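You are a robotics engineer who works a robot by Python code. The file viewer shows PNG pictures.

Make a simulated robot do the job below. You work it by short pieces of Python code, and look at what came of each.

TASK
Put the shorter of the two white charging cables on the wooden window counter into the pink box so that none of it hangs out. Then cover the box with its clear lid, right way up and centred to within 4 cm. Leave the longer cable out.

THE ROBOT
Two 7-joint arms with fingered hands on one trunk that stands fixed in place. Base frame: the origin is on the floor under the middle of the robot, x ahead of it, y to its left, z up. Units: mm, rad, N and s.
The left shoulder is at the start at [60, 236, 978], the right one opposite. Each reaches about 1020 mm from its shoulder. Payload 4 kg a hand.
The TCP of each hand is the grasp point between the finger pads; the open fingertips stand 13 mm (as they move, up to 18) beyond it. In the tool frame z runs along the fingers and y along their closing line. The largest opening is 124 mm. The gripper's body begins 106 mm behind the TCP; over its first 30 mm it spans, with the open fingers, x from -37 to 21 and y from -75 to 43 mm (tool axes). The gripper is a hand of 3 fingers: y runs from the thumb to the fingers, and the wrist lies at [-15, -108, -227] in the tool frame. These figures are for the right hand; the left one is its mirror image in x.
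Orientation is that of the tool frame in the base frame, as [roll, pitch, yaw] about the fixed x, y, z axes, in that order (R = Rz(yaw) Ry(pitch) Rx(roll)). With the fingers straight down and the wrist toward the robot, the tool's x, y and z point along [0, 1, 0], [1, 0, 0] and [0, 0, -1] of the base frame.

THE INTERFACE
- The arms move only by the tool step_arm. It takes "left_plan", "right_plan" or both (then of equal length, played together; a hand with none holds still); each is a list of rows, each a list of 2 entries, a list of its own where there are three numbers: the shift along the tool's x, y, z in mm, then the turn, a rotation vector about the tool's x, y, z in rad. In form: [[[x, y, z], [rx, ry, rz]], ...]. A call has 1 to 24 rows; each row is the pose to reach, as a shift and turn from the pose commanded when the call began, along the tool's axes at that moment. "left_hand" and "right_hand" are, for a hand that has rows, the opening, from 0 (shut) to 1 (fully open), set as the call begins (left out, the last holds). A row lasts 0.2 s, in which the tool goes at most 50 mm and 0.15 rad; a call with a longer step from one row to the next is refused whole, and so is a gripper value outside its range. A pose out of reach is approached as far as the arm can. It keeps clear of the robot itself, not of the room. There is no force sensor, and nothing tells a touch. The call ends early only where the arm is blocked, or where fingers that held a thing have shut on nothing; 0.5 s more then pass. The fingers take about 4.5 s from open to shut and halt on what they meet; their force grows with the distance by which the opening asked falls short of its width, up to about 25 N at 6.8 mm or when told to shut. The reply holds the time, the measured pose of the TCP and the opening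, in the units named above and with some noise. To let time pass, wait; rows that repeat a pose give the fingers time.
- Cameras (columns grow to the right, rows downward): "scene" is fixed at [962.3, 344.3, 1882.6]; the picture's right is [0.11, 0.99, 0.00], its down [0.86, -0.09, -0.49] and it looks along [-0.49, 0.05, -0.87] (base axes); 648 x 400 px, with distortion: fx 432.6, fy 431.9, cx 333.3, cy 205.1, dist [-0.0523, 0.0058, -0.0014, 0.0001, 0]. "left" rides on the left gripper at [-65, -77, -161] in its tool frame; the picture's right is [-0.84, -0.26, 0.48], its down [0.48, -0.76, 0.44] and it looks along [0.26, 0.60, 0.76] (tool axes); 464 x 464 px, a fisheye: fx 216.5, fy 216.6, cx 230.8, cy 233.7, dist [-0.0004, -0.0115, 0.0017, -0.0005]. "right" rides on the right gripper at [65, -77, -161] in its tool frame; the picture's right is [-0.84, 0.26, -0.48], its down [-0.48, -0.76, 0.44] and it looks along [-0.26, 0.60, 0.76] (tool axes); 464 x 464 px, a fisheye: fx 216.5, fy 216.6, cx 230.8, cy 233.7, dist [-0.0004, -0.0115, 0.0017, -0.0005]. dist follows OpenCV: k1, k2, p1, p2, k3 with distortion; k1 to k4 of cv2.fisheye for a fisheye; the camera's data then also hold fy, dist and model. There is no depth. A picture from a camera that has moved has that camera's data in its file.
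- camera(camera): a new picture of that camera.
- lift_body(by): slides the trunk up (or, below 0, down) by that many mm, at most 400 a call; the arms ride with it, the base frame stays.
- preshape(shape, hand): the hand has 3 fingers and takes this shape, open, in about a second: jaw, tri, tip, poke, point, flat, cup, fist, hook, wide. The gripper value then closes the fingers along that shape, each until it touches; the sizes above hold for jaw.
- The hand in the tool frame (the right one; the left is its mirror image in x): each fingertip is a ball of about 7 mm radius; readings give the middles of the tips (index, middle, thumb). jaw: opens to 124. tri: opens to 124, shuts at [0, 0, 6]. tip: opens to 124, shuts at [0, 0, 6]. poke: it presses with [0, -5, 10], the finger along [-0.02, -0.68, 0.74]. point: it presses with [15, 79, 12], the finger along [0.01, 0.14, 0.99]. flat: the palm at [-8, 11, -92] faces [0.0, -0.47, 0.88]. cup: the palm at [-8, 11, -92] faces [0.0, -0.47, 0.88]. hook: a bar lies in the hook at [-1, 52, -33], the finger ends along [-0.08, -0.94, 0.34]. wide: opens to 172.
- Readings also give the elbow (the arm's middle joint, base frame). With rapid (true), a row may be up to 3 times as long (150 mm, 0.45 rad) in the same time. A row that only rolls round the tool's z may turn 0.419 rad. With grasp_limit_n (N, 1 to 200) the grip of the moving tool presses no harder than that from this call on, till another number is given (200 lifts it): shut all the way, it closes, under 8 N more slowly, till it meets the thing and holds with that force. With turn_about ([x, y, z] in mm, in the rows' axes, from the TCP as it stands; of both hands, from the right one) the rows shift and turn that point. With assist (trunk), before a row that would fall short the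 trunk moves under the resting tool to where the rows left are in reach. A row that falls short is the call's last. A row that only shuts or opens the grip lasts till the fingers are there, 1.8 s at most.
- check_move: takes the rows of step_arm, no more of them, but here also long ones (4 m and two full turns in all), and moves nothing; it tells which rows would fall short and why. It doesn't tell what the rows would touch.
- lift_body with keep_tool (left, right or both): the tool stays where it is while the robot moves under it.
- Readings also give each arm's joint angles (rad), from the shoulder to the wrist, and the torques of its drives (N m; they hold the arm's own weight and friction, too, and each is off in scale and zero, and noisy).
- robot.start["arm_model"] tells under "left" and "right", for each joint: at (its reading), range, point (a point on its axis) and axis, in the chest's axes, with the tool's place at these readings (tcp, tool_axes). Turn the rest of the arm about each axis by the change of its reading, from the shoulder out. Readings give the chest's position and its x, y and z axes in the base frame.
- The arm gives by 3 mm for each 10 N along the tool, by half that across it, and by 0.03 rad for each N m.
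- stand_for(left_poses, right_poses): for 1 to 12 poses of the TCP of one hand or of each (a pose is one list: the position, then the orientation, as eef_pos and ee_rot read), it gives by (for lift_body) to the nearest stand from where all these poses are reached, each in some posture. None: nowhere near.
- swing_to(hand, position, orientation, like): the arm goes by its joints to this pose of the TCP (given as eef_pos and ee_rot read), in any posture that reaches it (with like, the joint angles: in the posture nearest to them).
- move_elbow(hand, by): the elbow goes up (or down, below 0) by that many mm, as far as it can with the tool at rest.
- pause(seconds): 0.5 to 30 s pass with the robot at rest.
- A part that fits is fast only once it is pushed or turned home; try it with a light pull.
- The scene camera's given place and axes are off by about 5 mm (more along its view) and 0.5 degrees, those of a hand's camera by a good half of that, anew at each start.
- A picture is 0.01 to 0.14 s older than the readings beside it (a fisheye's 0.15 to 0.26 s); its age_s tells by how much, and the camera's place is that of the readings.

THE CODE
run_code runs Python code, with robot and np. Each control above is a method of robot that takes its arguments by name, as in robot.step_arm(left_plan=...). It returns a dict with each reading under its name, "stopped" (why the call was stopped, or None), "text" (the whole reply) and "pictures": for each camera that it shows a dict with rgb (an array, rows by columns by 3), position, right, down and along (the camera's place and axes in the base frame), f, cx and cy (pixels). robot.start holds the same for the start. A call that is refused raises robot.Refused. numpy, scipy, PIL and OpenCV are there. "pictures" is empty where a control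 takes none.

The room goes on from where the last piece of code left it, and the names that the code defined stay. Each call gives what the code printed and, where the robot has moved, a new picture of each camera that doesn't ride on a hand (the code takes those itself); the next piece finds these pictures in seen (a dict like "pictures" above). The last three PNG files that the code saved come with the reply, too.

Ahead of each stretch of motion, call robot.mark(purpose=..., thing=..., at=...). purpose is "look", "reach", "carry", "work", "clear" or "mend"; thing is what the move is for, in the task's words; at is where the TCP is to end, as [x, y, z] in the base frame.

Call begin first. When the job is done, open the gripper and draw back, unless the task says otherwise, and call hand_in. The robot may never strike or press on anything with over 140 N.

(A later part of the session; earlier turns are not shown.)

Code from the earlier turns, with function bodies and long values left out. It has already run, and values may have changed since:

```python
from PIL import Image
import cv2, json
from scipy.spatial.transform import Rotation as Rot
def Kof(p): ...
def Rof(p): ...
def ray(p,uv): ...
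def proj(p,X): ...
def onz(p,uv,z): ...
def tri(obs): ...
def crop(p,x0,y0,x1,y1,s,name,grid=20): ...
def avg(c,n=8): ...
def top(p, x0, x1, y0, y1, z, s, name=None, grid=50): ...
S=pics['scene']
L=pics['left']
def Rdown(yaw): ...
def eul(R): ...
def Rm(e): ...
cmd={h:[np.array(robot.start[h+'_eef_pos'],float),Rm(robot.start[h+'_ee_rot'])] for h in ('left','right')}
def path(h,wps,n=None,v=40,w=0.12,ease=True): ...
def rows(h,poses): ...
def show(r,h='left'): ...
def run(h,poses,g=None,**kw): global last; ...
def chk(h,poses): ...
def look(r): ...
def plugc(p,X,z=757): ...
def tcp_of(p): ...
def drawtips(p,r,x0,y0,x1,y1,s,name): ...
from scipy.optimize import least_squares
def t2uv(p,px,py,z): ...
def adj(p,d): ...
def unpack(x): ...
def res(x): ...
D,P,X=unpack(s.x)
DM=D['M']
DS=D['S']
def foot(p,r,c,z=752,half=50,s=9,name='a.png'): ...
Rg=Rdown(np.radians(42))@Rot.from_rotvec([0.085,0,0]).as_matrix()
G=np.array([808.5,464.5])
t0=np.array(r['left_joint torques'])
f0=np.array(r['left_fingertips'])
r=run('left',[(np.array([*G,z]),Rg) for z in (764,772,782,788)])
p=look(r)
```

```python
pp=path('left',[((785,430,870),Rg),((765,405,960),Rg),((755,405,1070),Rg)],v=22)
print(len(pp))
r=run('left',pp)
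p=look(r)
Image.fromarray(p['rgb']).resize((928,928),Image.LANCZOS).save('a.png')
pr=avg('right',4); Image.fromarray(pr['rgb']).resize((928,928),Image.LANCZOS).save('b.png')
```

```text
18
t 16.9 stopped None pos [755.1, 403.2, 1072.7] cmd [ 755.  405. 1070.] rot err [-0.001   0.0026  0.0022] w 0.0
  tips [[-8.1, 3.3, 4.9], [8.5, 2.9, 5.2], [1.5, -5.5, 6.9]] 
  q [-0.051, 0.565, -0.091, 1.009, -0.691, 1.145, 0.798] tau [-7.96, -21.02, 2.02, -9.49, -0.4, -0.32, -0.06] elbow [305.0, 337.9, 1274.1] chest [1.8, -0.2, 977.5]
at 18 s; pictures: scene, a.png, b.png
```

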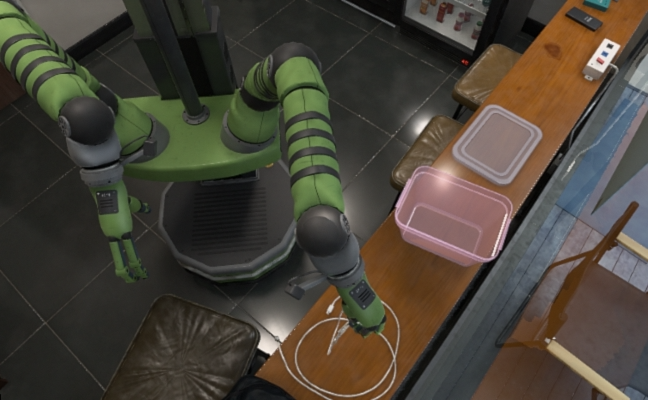

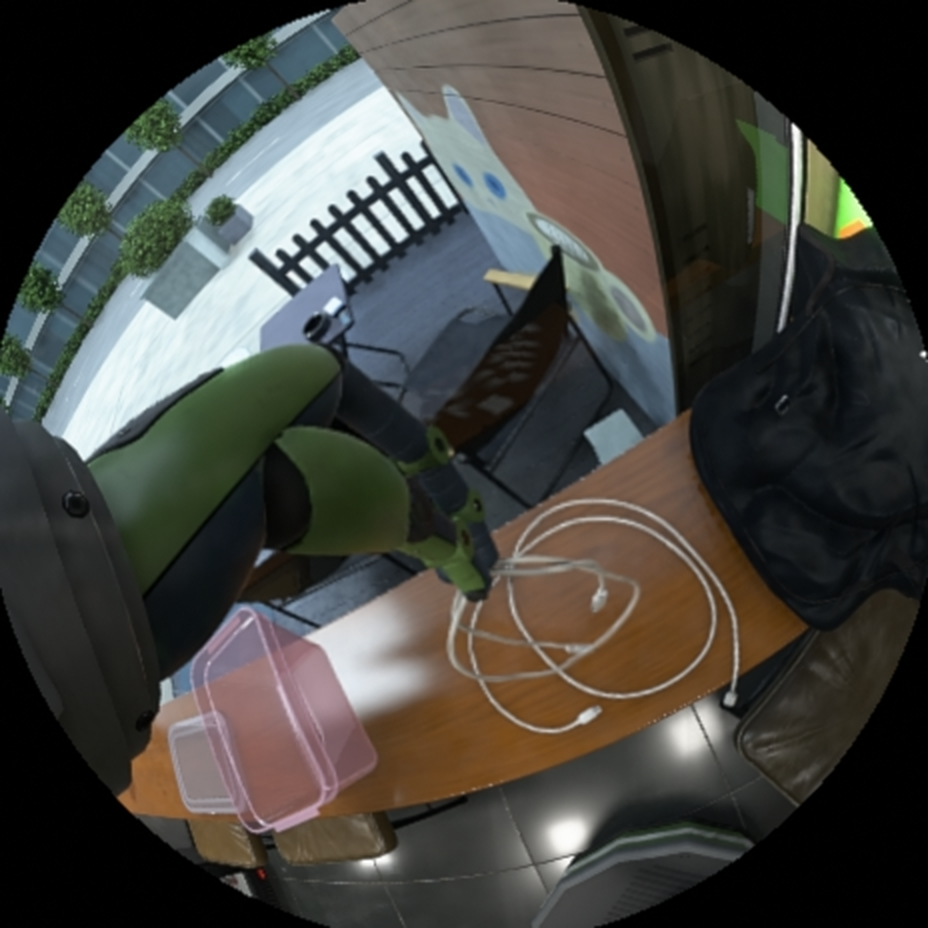

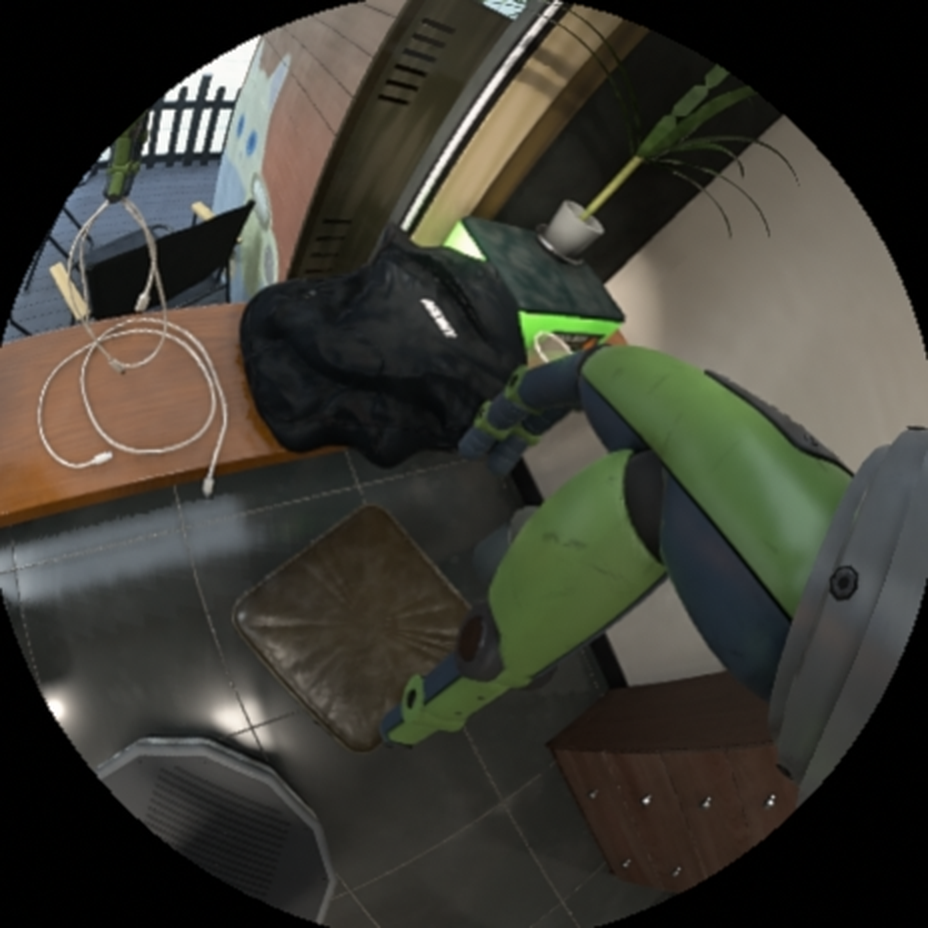

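```python
Ls=adj(p,DM); Rs=adj(pr,D['R']); S2=adj(avg('scene'),DS)
T,R=tcp_of(p)
for l,rr in [((599,600),(143,300)),((575,650),(117,366)),((585,648),(130,366)),((637,590),(166,320)),((449,645),(70,270))]:
    X,e=tri([(Ls,np.array(l)/2-.25),(Rs,np.array(rr)/2-.25)]); print(X.round(),(Rdown(np.radians(42)).T@(X-T)).round(),e)
crop(p,205,260,335,355,8,'a.png',10)
ims=[]
for z in (895,905):
    a=top(S2,280,640,530,920,z,1.4); b=top(Ls,280,640,530,920,z,1.4); c=top(adj(L,DM),280,640,530,920,z,1.4)
    ims.append(np.hstack([a,b,c]))
Image.fromarray(np.vstack(ims)).save('b.png')
crop(pr,15,80,115,200,8,'c.png',10)
```

```text
[763. 371. 936.] [-30. -17. 137.] [array([-0.3,  0.1]), array([0.2, 0. ])]
[719. 390. 851.] [ 14. -37. 222.] [array([ 1.6, -0.6]), array([-1.1, -0. ])]
[726. 378. 851.] [  0. -39. 221.] [array([ 4. , -1.5]), array([-2.7, -0.1])]
[780. 350. 901.] [-56. -19. 172.] [array([ 0.3, -0.2]), array([-0.2,  0. ])]
[707. 437. 992.] [ 57. -15.  81.] [array([ 2.2, -0.5]), array([-1. , -0.4])]
at 18 s; pictures: a.png, b.png, c.png
```

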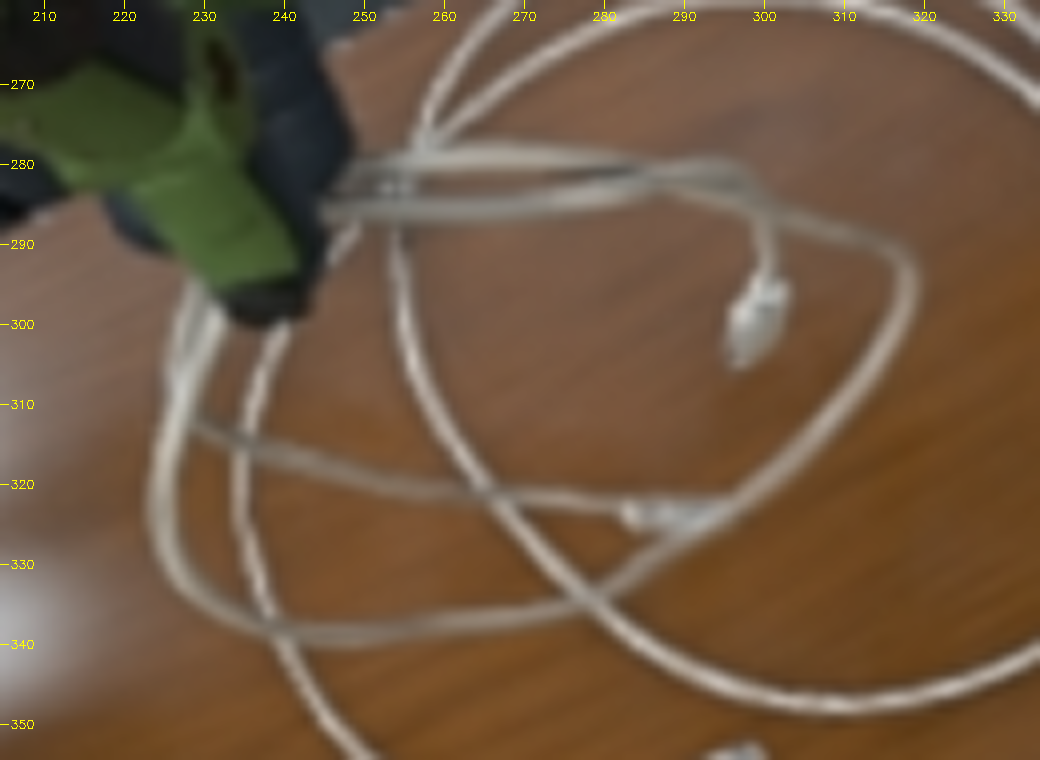

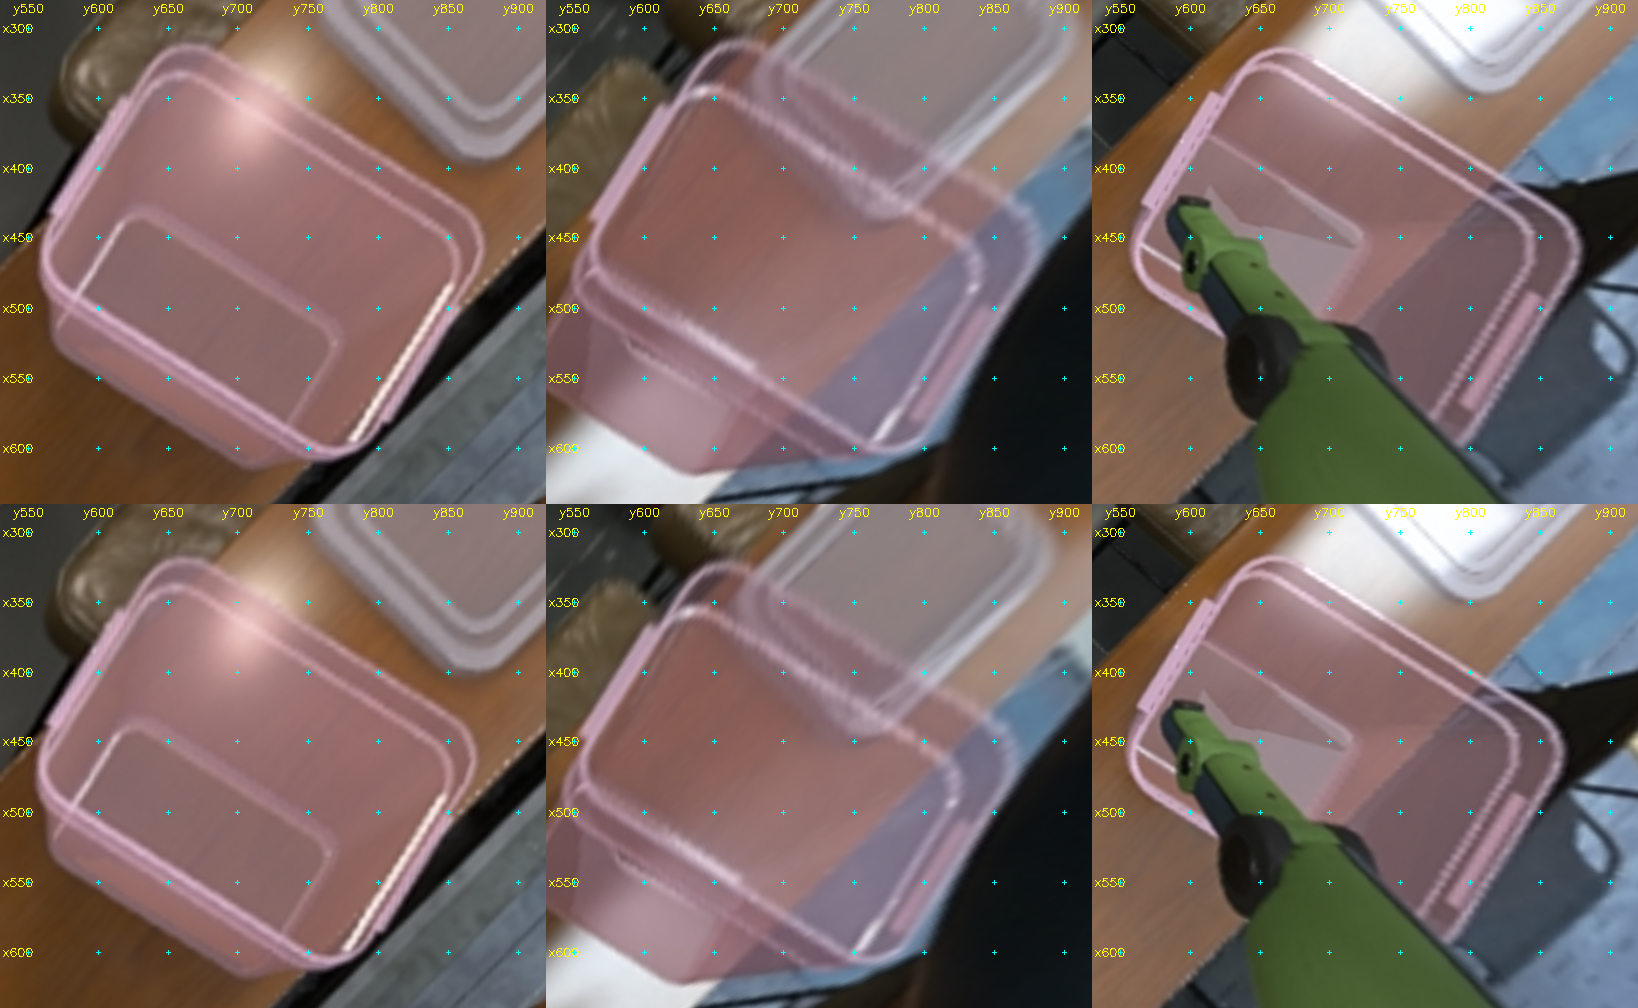

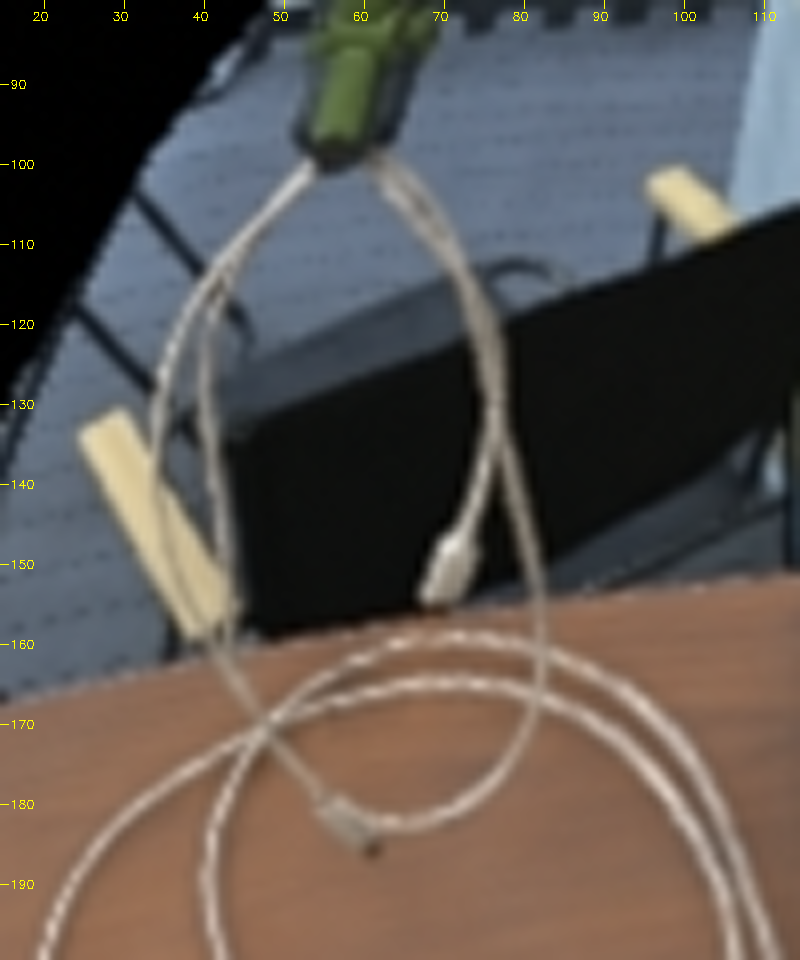

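```python
B=np.array([460,717.]); ab=np.radians(57.5); ub=np.array([np.cos(ab),np.sin(ab)])
Rb=Rdown(ab)@Rot.from_rotvec([0.085,0,0]).as_matrix()
Rmid=Rdown(np.radians(48))@Rot.from_rotvec([0.085,0,0]).as_matrix()
pp=path('left',[((660,505,1165),Rmid),((*(B+5*ub),1165),Rb)],v=26)
print(len(pp))
chk('left',pp+[(np.array([*(B+50*ub),790]),Rb)])
r=run('left',pp)
p=look(r)
Image.fromarray(p['rgb']).resize((928,928),Image.LANCZOS).save('a.png')
```

```text
24
every row is in reach
left fingertips at the last pose, as now bent (base frame): [[494.0, 755.0, 787.0], [480.0, 764.0, 787.0], [482.0, 752.0, 786.0]]
t 22.8 stopped None pos [462.8, 720.8, 1168.5] cmd [ 462.7  721.2 1165. ] rot err [0.0017 0.0001 0.0016] w 0.0
  tips [[-7.4, 2.2, 4.7], [8.5, 2.9, 5.2], [1.5, -5.5, 6.9]] 
  q [0.365, 0.101, -0.3, 1.159, -0.419, 1.124, 0.325] tau [-2.96, -14.34, 1.5, -9.63, -0.17, -0.43, -0.06] elbow [128.7, 403.5, 1333.9] chest [1.7, 1.3, 978.1]
at 23 s; pictures: scene, a.png
```

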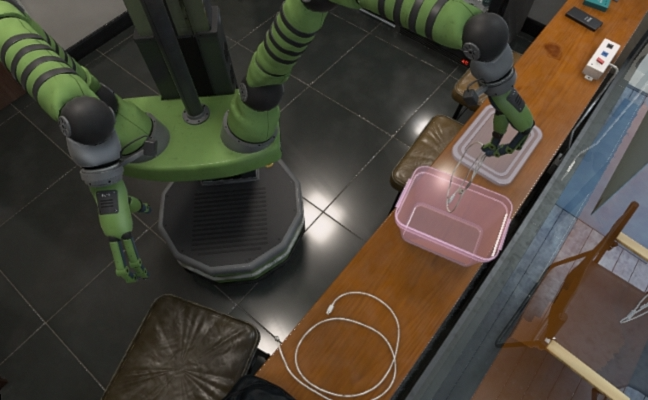

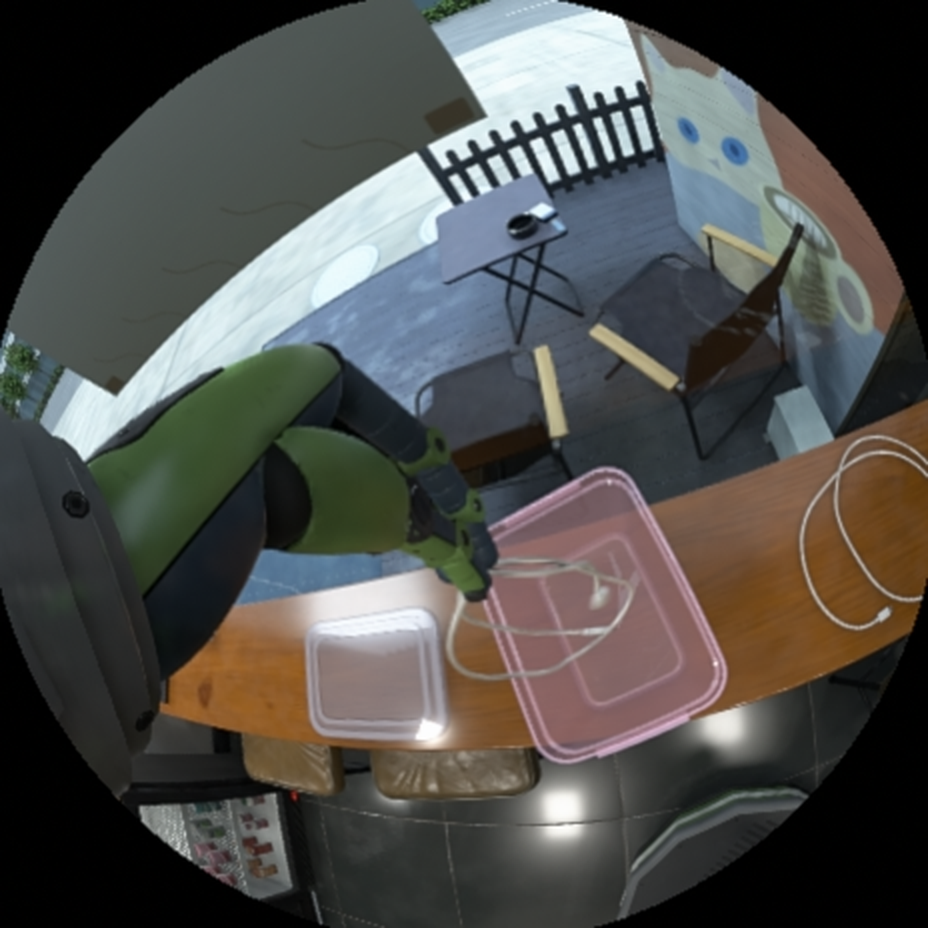

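```python
pBox=p
pp=path('left',[((*(B-5*ub),1000),Rb),((*(B+35*ub),880),Rb),((*(B+45*ub),795),Rb)],v=24)
print(len(pp))
r=run('left',pp)
p=look(r)
Image.fromarray(p['rgb']).resize((928,928),Image.LANCZOS).save('a.png')
crop(pBox,140,290,240,385,10,'b.png',10)
top(adj(pBox,DM),280,640,530,920,897,2.5,'c.png');
```

```text
21
t 28.1 stopped None pos [481.9, 753.0, 798.1] cmd [484.2 755.  795. ] rot err [0.0028 0.0018 0.0006] w 0.0
  tips [[-7.4, 2.2, 4.7], [8.5, 2.9, 5.2], [1.5, -5.5, 6.9]] 
  q [0.571, 0.429, -0.358, 1.653, -0.482, 0.276, 0.522] tau [-4.8, -20.81, -0.02, -8.44, -0.18, -0.55, 0.02] elbow [220.6, 467.2, 1260.3] chest [1.9, 1.5, 977.9]
at 29 s; pictures: scene, a.png, b.png, c.png
```

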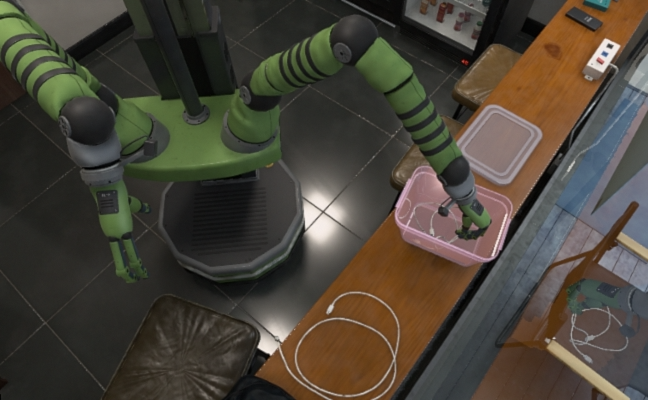

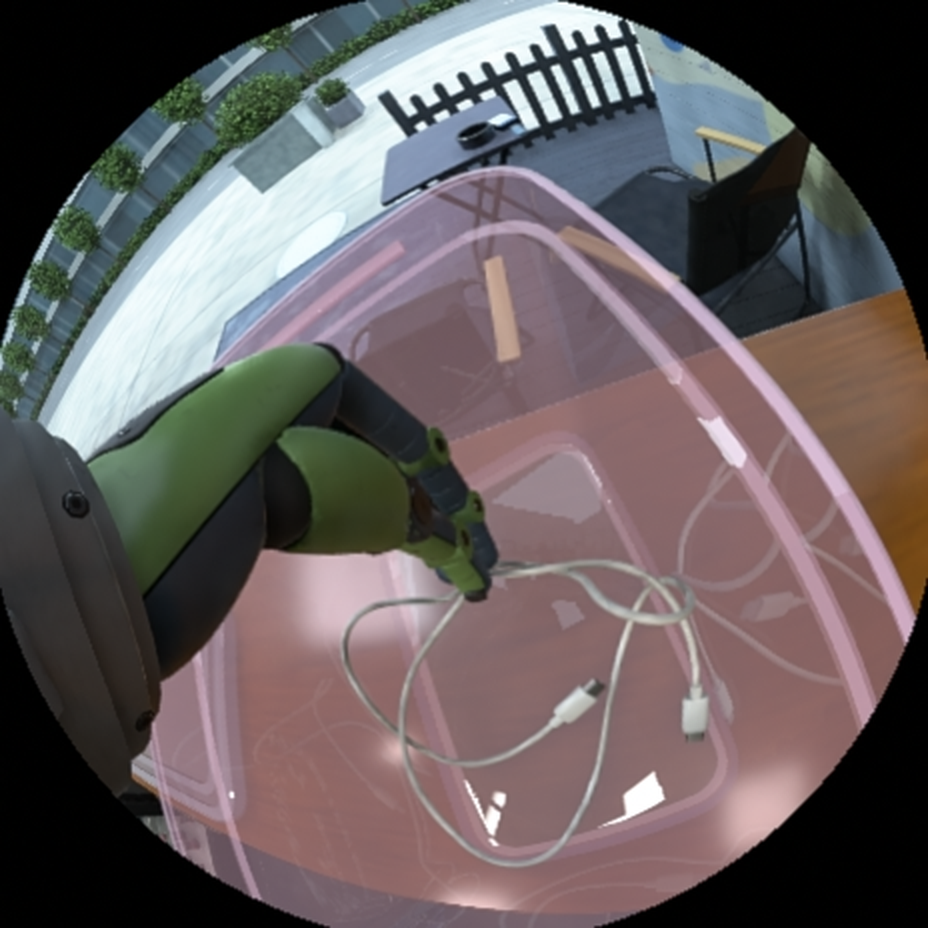

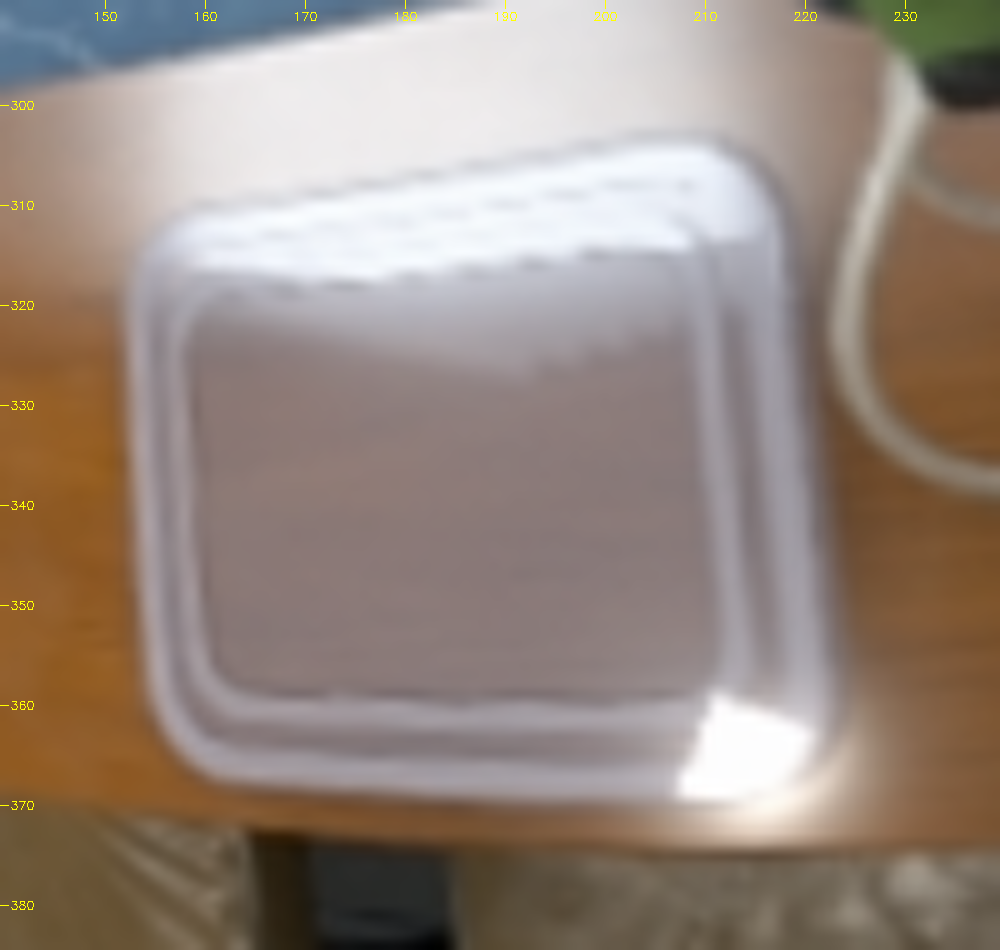

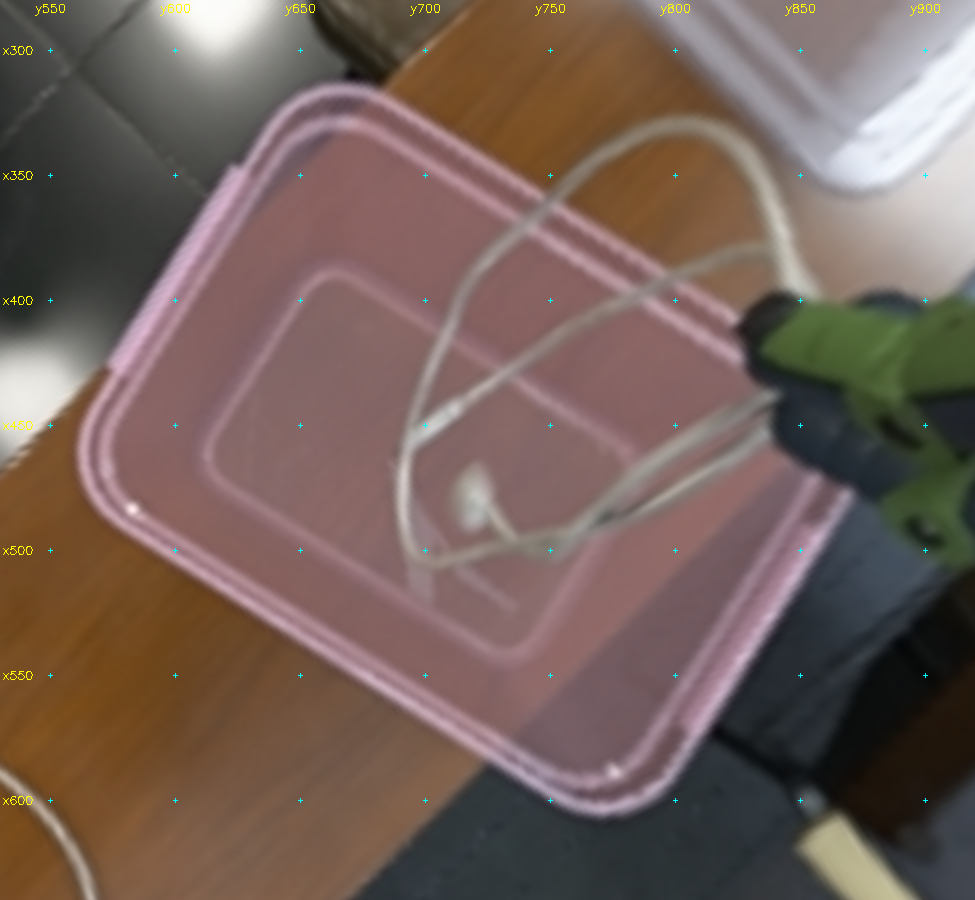

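```python
M=onz(S2,[(578,310)],790)[0]; print('mirror',M,'glass x+y',(M[0]+M[1]+482+753)/2)
robot.mark(purpose='clear',thing='the shorter white charging cable',at=[*(B+10*ub),965])
pp=[(cmd['left'][0].copy(),Rb)]
r=run('left',pp,g=0.25)
r=run('left',path('left',[((*(B+35*ub),860),Rb),((*(B+10*ub),965),Rb)],v=32))
p=look(r)
Image.fromarray(p['rgb']).resize((928,928),Image.LANCZOS).save('a.png')
a=top(adj(S,DS),-50,350,780,1180,758,1.5); b=top(adj(pBox,DM),-50,350,780,1180,758,1.5); c=top(adj(p,DM),-50,350,780,1180,758,1.5); d=top(adj(L,DM),-50,350,780,1180,758,1.5)
Image.fromarray(np.vstack([np.hstack([a,b]),np.hstack([c,d])])).save('b.png')
```

```text
mirror [ 729.90118837 1010.74142809  790.        ] glass x+y 1487.8213082323068
t 29.5 stopped None pos [482.1, 753.0, 798.2] cmd [484.2 755.  795. ] rot err [0.0028 0.0018 0.0006] w 31.0
  tips [[-7.5, 22.5, 5.2], [10.1, 21.7, 5.1], [0.2, -23.0, 8.2]] 
  q [0.569, 0.429, -0.358, 1.653, -0.482, 0.276, 0.524] tau [-4.7, -21.36, 0.17, -8.27, -0.15, -0.48, -0.02] elbow [220.6, 467.2, 1260.3] chest [1.9, 1.5, 977.9]
t 31.9 stopped None pos [465.7, 724.5, 968.4] cmd [465.4 725.4 965. ] rot err [0.0028 0.0018 0.0006] w 31.1
  tips [[-7.5, 22.5, 5.2], [10.1, 21.7, 5.1], [0.2, -23.0, 8.2]] 
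  q [0.457, 0.152, -0.33, 1.614, -0.492, 0.616, 0.475] tau [-4.13, -16.92, 1.5, -9.02, -0.32, -0.42, 0.03] elbow [141.3, 422.3, 1325.1] chest [1.7, 1.4, 977.9]
at 32 s; pictures: scene, a.png, b.png
```

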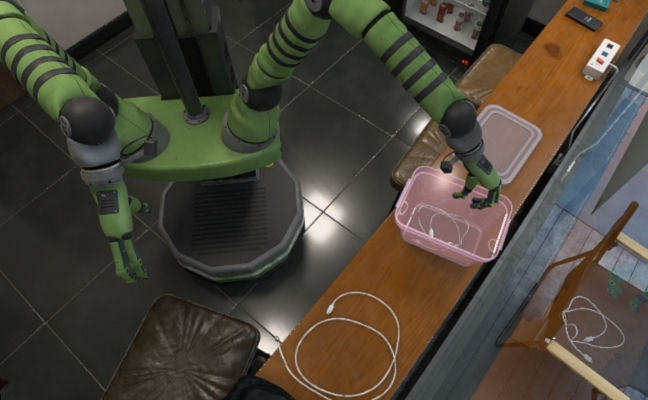

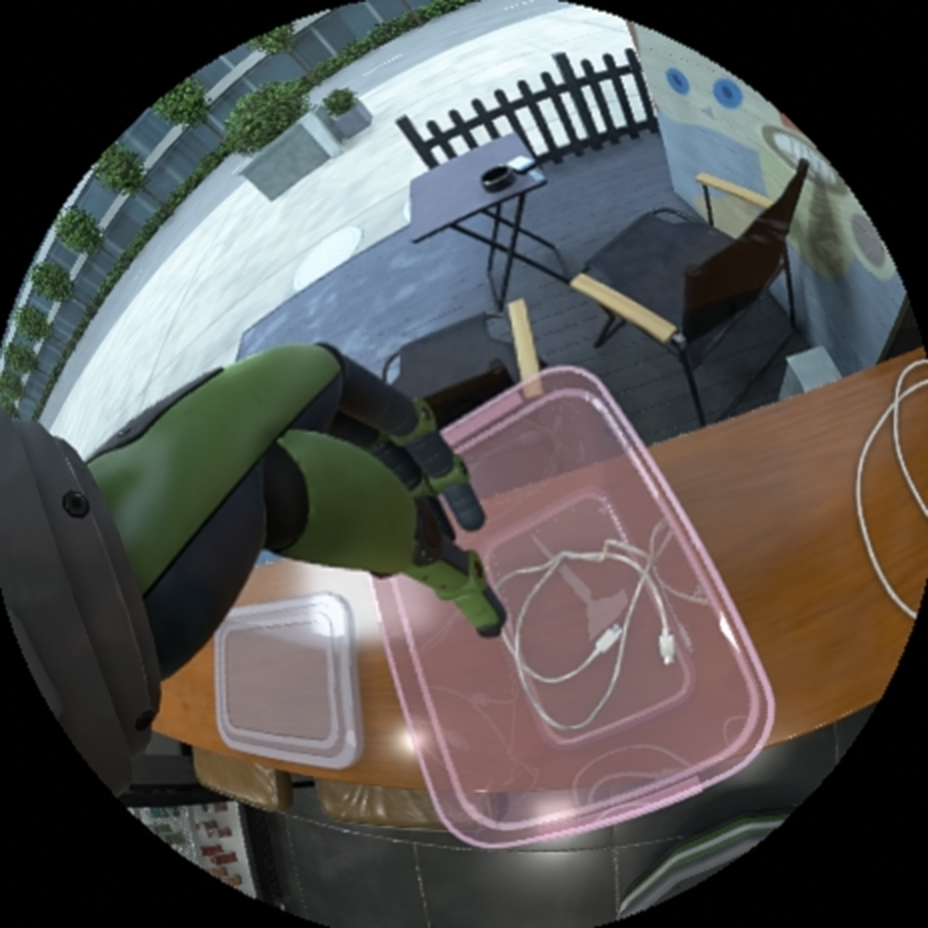

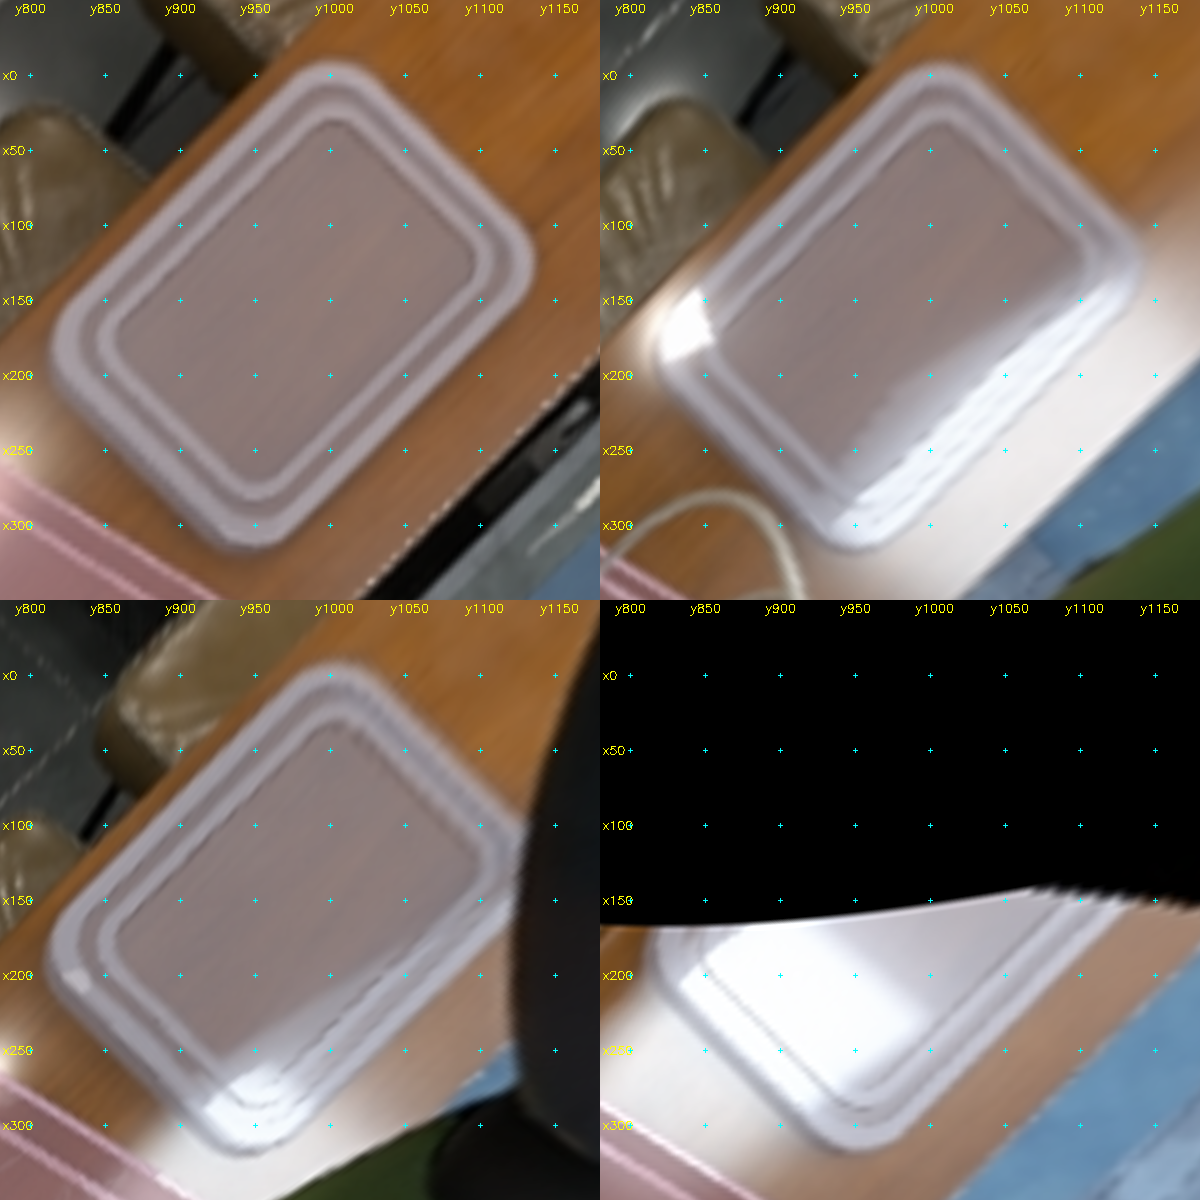

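```python
p=avg('left',16); pUp=p
crop(p,100,288,195,392,10,'a.png',10)
nn=np.array([1,1,0])/2**.5; tt=np.array([-1,1,0])/2**.5
def W(n,t,z): return n*nn+t*tt+np.array([0,0,z])
def topr(p,c,az,ha,hb,z,s,name=None,grid=20):
    # up = along azimuth az (a), left = az+90 (b)
    ua=np.array([np.cos(az),np.sin(az)]); uv_=np.array([-ua[1],ua[0]])
    A,Bb=np.meshgrid(np.arange(ha,-ha,-1/s),np.arange(hb,-hb,-1/s),indexing='ij')
    P=np.array(c[:2])+A.reshape(-1,1)*ua+Bb.reshape(-1,1)*uv_
    uv=proj(p,np.c_[P,np.full(len(P),z)]).astype(np.float32)
    im=cv2.remap(p['rgb'],uv[:,0].reshape(A.shape),uv[:,1].reshape(A.shape),cv2.INTER_CUBIC)
    if grid:
        for a in range(-(ha//grid)*grid,ha,grid):
            cv2.putText(im,'%d'%a,(2,int((ha-a)*s)+4),0,0.35,(255,255,0),1)
            for b in range(-(hb//grid)*grid,hb,grid):
                cv2.drawMarker(im,(int((hb-b)*s),int((ha-a)*s)),(0,255,255),0,3,1)
        for b in range(-(hb//grid)*grid,hb,grid):
            cv2.putText(im,'%d'%b,(int((hb-b)*s)-10,12),0,0.35,(255,255,0),1)
    if name: Image.fromarray(im).save(name)
    return im
ims=[topr(q,(150,975),np.pi/4,140,170,760,2) for q in (adj(S,DS),adj(pBox,DM),adj(p,DM))]+[topr(adj(pBox,DM),B,ab-np.pi/2,140,170,897,2)]
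Image.fromarray(np.vstack([np.hstack(ims[:2]),np.hstack(ims[2:])])).save('b.png')
```

```text
at 32 s; pictures: a.png, b.png
```

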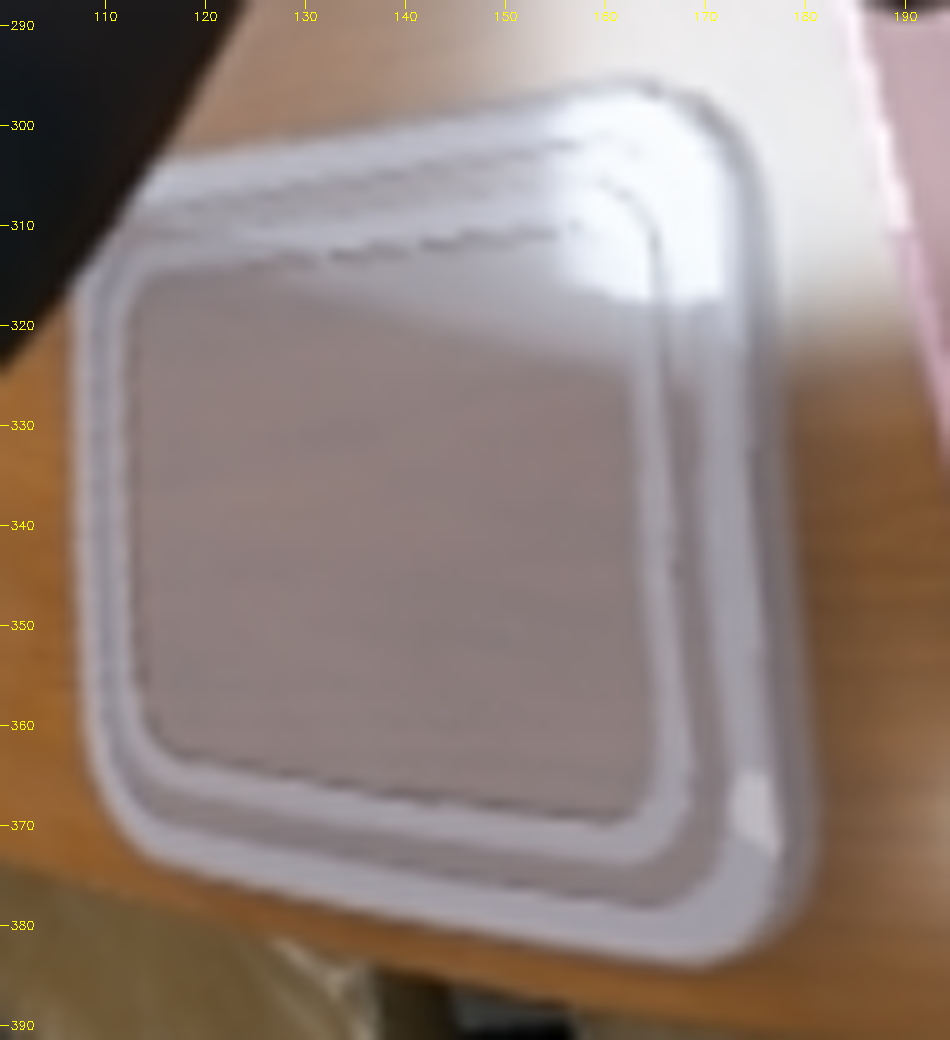

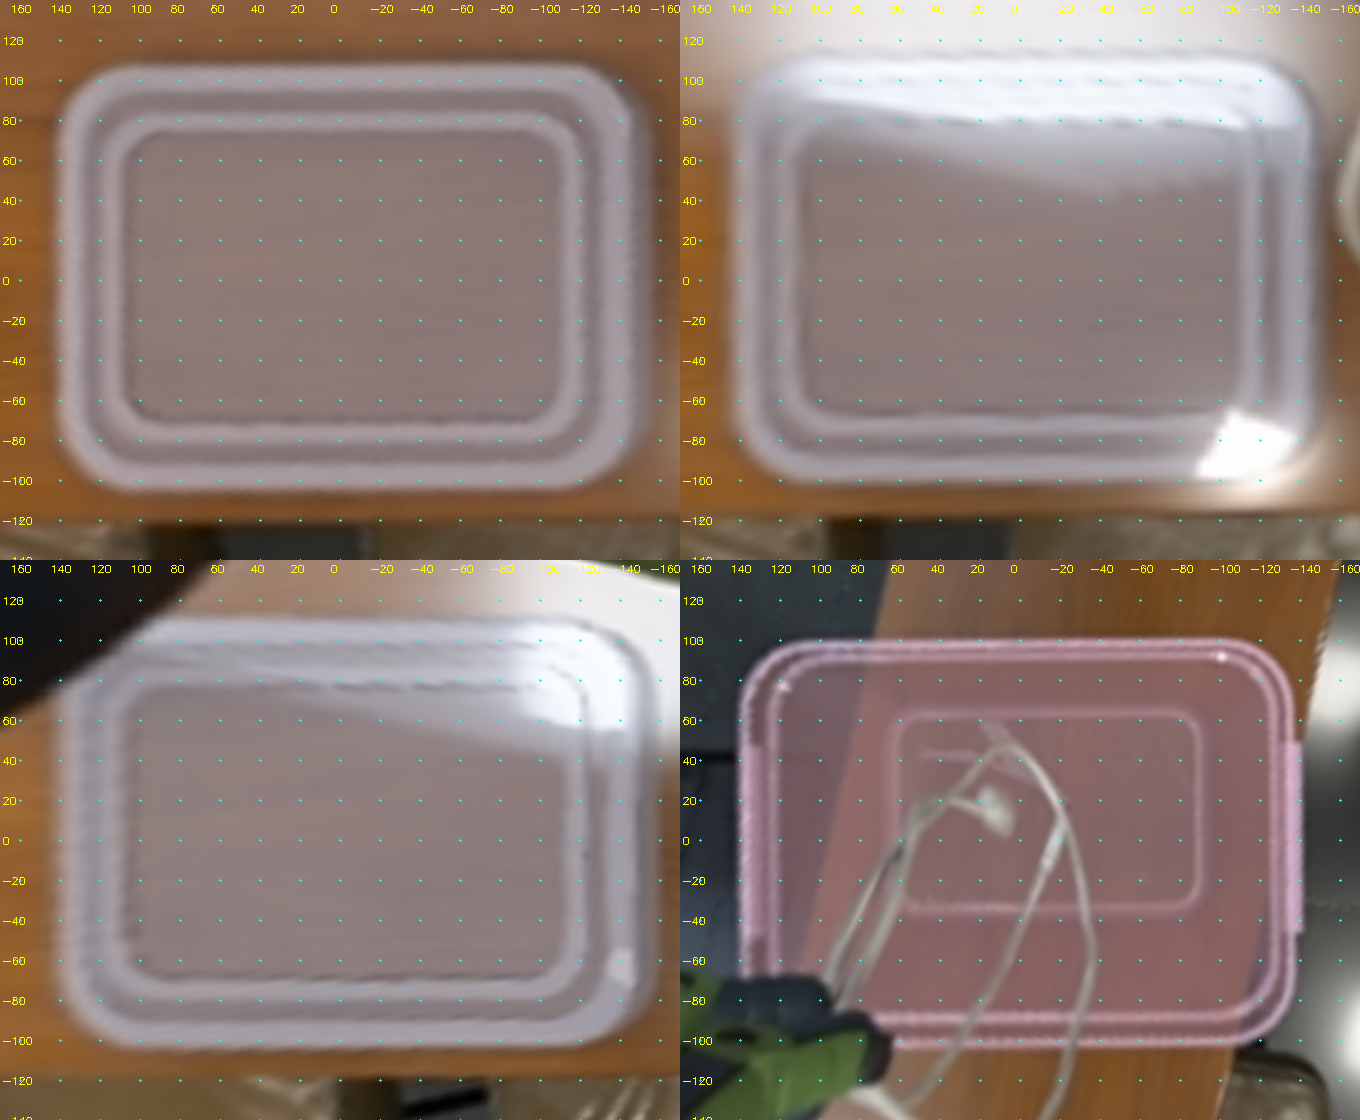

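```python
AM=robot.start['arm_model']['left']
q_at=np.array(AM['at']); rng=np.array(AM['range']); PT=np.array(AM['point']); AX=np.array(AM['axis']); AX/=np.linalg.norm(AX,axis=1)[:,None]
def fk(q,chest=np.array([1.7,1.2,978])):
    R=np.eye(3); t=np.zeros(3); pts=[]
    for i in range(7):
        pts.append(R@PT[i]+t+chest)
        Ri=Rot.from_rotvec(AX[i]*(q[i]-q_at[i])).as_matrix()
        t=t+R@(PT[i]-Ri@PT[i]); R=R@Ri
    return R@np.array(AM['tcp'])+t+chest, R@np.array(AM['tool_axes']).T, np.array(pts)
qn=np.array(last['left_joint angles']); print(fk(qn)[0],last['left_eef_pos'])
def ik(P,R,q0,wq=0.5):
    def f(q):
        p,Rr,_=fk(q); return np.r_[p-P,300*Rot.from_matrix(Rr@R.T).as_rotvec(),wq*(q-q0)]
    s=least_squares(f,np.clip(q0,rng[:,0]+.03,rng[:,1]-.03),bounds=(rng[:,0]+.02,rng[:,1]-.02)); return s.x,np.linalg.norm(s.fun[:6])
def Rside(az,pitch,thumb_top=True):
    az=np.radians(az);pitch=np.radians(pitch)
    z=np.array([np.cos(az)*np.cos(pitch),np.sin(az)*np.cos(pitch),-np.sin(pitch)])
    up=np.array([np.cos(az)*np.sin(pitch),np.sin(az)*np.sin(pitch),np.cos(pitch)])
    y=-up if thumb_top else up
    return np.stack([np.cross(y,z),y,z],1)
np.set_printoptions(suppress=True,precision=2,linewidth=160)
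vb=np.array([-ub[1],ub[0]])
for tt_ in (True,False):
  for nm,P_,az in [('pick45',W(655,580,760),45),('pick80',W(655,580,760),80),('place-32',np.r_[B+105*vb,925],-32.5),('place2',np.r_[B+105*vb,925],2.5),('placeshort',np.r_[B-140*ub,925],57.5)]:
    for seed in ([(0,.6,3),(0,.6,-3),(1.5,.6,1.5),(-1.5,.6,-1.5),(1.5,-.6,1.5),(-1.5,-.6,-1.5)] if tt_ else [(0,1.5,0)]):
        q,e=ik(P_,Rside(az,10,tt_),np.r_[qn[:4],seed])
        print(tt_,nm,seed,q,round(e,1),fk(q)[2][3].round())
```

```text
[464.62148759 724.09667264 971.1180087 ] [465.7, 724.5, 968.4]
True pick45 (0, 0.6, 3) [ 1.4   0.53 -0.57  1.91  1.74  0.96  0.69] 0.0 [  77.  563. 1207.]
True pick45 (0, 0.6, -3) [ 1.42  0.53 -0.55  1.91 -1.4  -0.95 -2.45] 0.0 [  73.  563. 1208.]
True pick45 (1.5, 0.6, 1.5) [ 1.34  0.56 -0.67  1.91  1.77  1.01  0.7 ] 0.0 [  92.  567. 1200.]
True pick45 (-1.5, 0.6, -1.5) [ 1.49  0.51 -0.46  1.91 -1.43 -0.91 -2.46] 0.0 [  61.  560. 1213.]
True pick45 (1.5, -0.6, 1.5) [ 1.51  0.5  -0.44  1.91  1.71  0.9   0.68] 0.0 [  58.  559. 1214.]
True pick45 (-1.5, -0.6, -1.5) [ 1.32  0.56 -0.69  1.91 -1.37 -1.02 -2.44] 0.0 [  95.  568. 1198.]
True pick80 (0, 0.6, 3) [ 2.02  0.41  0.45  2.14 -0.15 -0.44  2.98] 0.0 [  -7.  524. 1247.]
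True pick80 (0, 0.6, -3) [ 1.29  0.4  -0.4   2.13 -0.54 -0.55 -2.7 ] 0.0 [  97.  530. 1246.]
True pick80 (1.5, 0.6, 1.5) [ 0.82  0.6  -1.01  2.13  2.42  0.74  0.86] 0.0 [ 201.  531. 1209.]
True pick80 (-1.5, 0.6, -1.5) [ 0.91  0.53 -0.88  2.13 -0.69 -0.68 -2.38] 0.0 [ 174.  531. 1222.]
True pick80 (1.5, -0.6, 1.5) [ 0.92  0.52 -0.86  2.13  2.45  0.67  0.75] 0.0 [ 171.  531. 1224.]
True pick80 (-1.5, -0.6, -1.5) [ 0.8   0.61 -1.03  2.13 -0.73 -0.75 -2.26] 0.0 [ 206.  531. 1206.]
True place-32 (0, 0.6, 3) [1.35 0.45 0.   1.33 0.63 1.37 0.98] 0.0 [ 107.  543. 1230.]
True place-32 (0, 0.6, -3) [ 0.82  0.57 -0.85  1.33 -2.12 -1.59 -2.36] 0.0 [ 200.  526. 1214.]
True place-32 (1.5, 0.6, 1.5) [ 1.01  0.49 -0.52  1.33  0.86  1.48  0.86] 0.0 [ 160.  533. 1227.]
True place-32 (-1.5, 0.6, -1.5) [ 1.09  0.47 -0.39  1.33 -2.34 -1.45 -2.25] 0.0 [ 147.  535. 1229.]
True place-32 (1.5, -0.6, 1.5) [ 1.09  0.47 -0.38  1.33  0.8   1.45  0.89] 0.0 [ 145.  535. 1229.]
True place-32 (-1.5, -0.6, -1.5) [ 1.    0.49 -0.53  1.33 -2.28 -1.49 -2.29] 0.0 [ 162.  532. 1226.]
True place2 (0, 0.6, 3) [ 1.04  0.19 -0.33  1.83  1.02  0.88  1.11] 0.0 [ 105.  464. 1303.]
True place2 (0, 0.6, -3) [ 0.66  0.25 -0.79  1.83 -2.01 -0.97 -2.1 ] 0.0 [ 140.  457. 1301.]
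True place2 (1.5, 0.6, 1.5) [ 0.82  0.22 -0.6   1.83  1.08  0.93  1.07] 0.0 [ 124.  460. 1303.]
True place2 (-1.5, 0.6, -1.5) [ 0.9   0.2  -0.5   1.83 -2.09 -0.91 -2.06] 0.0 [ 116.  462. 1303.]
True place2 (1.5, -0.6, 1.5) [ 0.91  0.2  -0.49  1.83  1.05  0.9   1.09] 0.0 [ 116.  462. 1303.]
True place2 (-1.5, -0.6, -1.5) [ 0.81  0.22 -0.61  1.83 -2.06 -0.93 -2.07] 0.0 [ 125.  460. 1303.]
True placeshort (0, 0.6, 3) [ 1.93 -0.42  1.18  2.54  0.49 -0.21  2.95] 0.0 [ 145.  245. 1369.]
True placeshort (0, 0.6, -3) [ 0.19 -0.13 -0.35  2.54 -1.97  0.6  -1.02] 0.0 [  43.  382. 1350.]
True placeshort (1.5, 0.6, 1.5) [ 0.37 -0.12 -0.17  2.54  1.16 -0.58  2.14] 0.0 [  47.  374. 1353.]
True placeshort (-1.5, 0.6, -1.5) [ 0.3  -0.13 -0.24  2.54 -1.98  0.58 -1.01] 0.0 [  46.  377. 1352.]
True placeshort (1.5, -0.6, 1.5) [ 0.3  -0.13 -0.24  2.54  1.16 -0.59  2.13] 0.0 [  46.  377. 1352.]
True placeshort (-1.5, -0.6, -1.5) [ 0.38 -0.12 -0.17  2.54 -1.98  0.58 -1.  ] 0.0 [  47.  374. 1353.]
False pick45 (0, 1.5, 0) [-0.52 -1.45 -1.96  1.62 -1.82 -1.17  0.12] 0.0 [-266.  461.  933.]
False pick80 (0, 1.5, 0) [ 0.99  1.23 -0.92  1.95  0.6  -1.99  0.87] 0.0 [246. 590. 967.]
False place-32 (0, 1.5, 0) [ 1.58  0.9   0.36  1.08  1.41  1.99 -2.16] 0.0 [  71.  625. 1068.]
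False place2 (0, 1.5, 0) [ 1.27  0.62 -0.23  1.73  2.    1.99 -2.63] 0.0 [ 129.  578. 1174.]
False placeshort (0, 1.5, 0) [ 1.82  1.1   1.07  2.55 -0.83 -1.99 -1.28] 23.7 [   5.  630. 1010.]
at 32 s; pictures: none, as the robot has not moved
```

```python
Rsl=Rdown(np.radians(131.4))@Rot.from_rotvec([-0.018,0,0]).as_matrix()
Rw=Rdown(np.radians(100))
pp=path('left',[((325,940,945),Rw),(W(924,580.5,800),Rsl)],v=30,w=0.11)
print(len(pp))
chk('left',pp+[(W(924,580.5,760),Rsl),(W(845,580.5,760),Rsl)])
robot.mark(purpose='reach',thing='the clear lid',at=W(924,580.5,760).tolist())
r=run('left',pp,g=1)
p=look(r)
Image.fromarray(p['rgb']).resize((928,928),Image.LANCZOS).save('a.png')
topr(adj(p,DM),(150,975),np.pi/4,160,170,760,3,'b.png');
T,R=tcp_of(p)
for t in r['left_fingertips']:
    X=T+R@t; print(X@nn,X@tt,X[2])
```

```text
21
every row is in reach
left fingertips at the last pose, as now bent (base frame): [[177.0, 1029.0, 758.0], [165.0, 1017.0, 758.0], [201.0, 989.0, 754.0]]
t 36.7 stopped None pos [242.8, 1063.2, 802.9] cmd [ 242.9 1063.8  800. ] rot err [-0.  0. -0.] w 116.8
  tips [[-8.2, 68.4, 5.3], [9.1, 69.7, 5.1], [0.4, -68.6, 1.8]] 
  q [1.175, 1.103, -0.562, 0.166, -0.166, 1.225, 1.115] tau [-3.47, -31.58, -2.42, -8.75, -0.82, -0.32, 0.02] elbow [183.1, 615.3, 999.7] chest [1.2, 2.2, 977.6]
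935.7079037712472 648.6850611583673 798.5193798414082
918.5381813470979 651.1652156498462 798.8055362689873
917.6988807862305 512.5652803534917 799.1300623849294
at 37 s; pictures: scene, a.png, b.png
```

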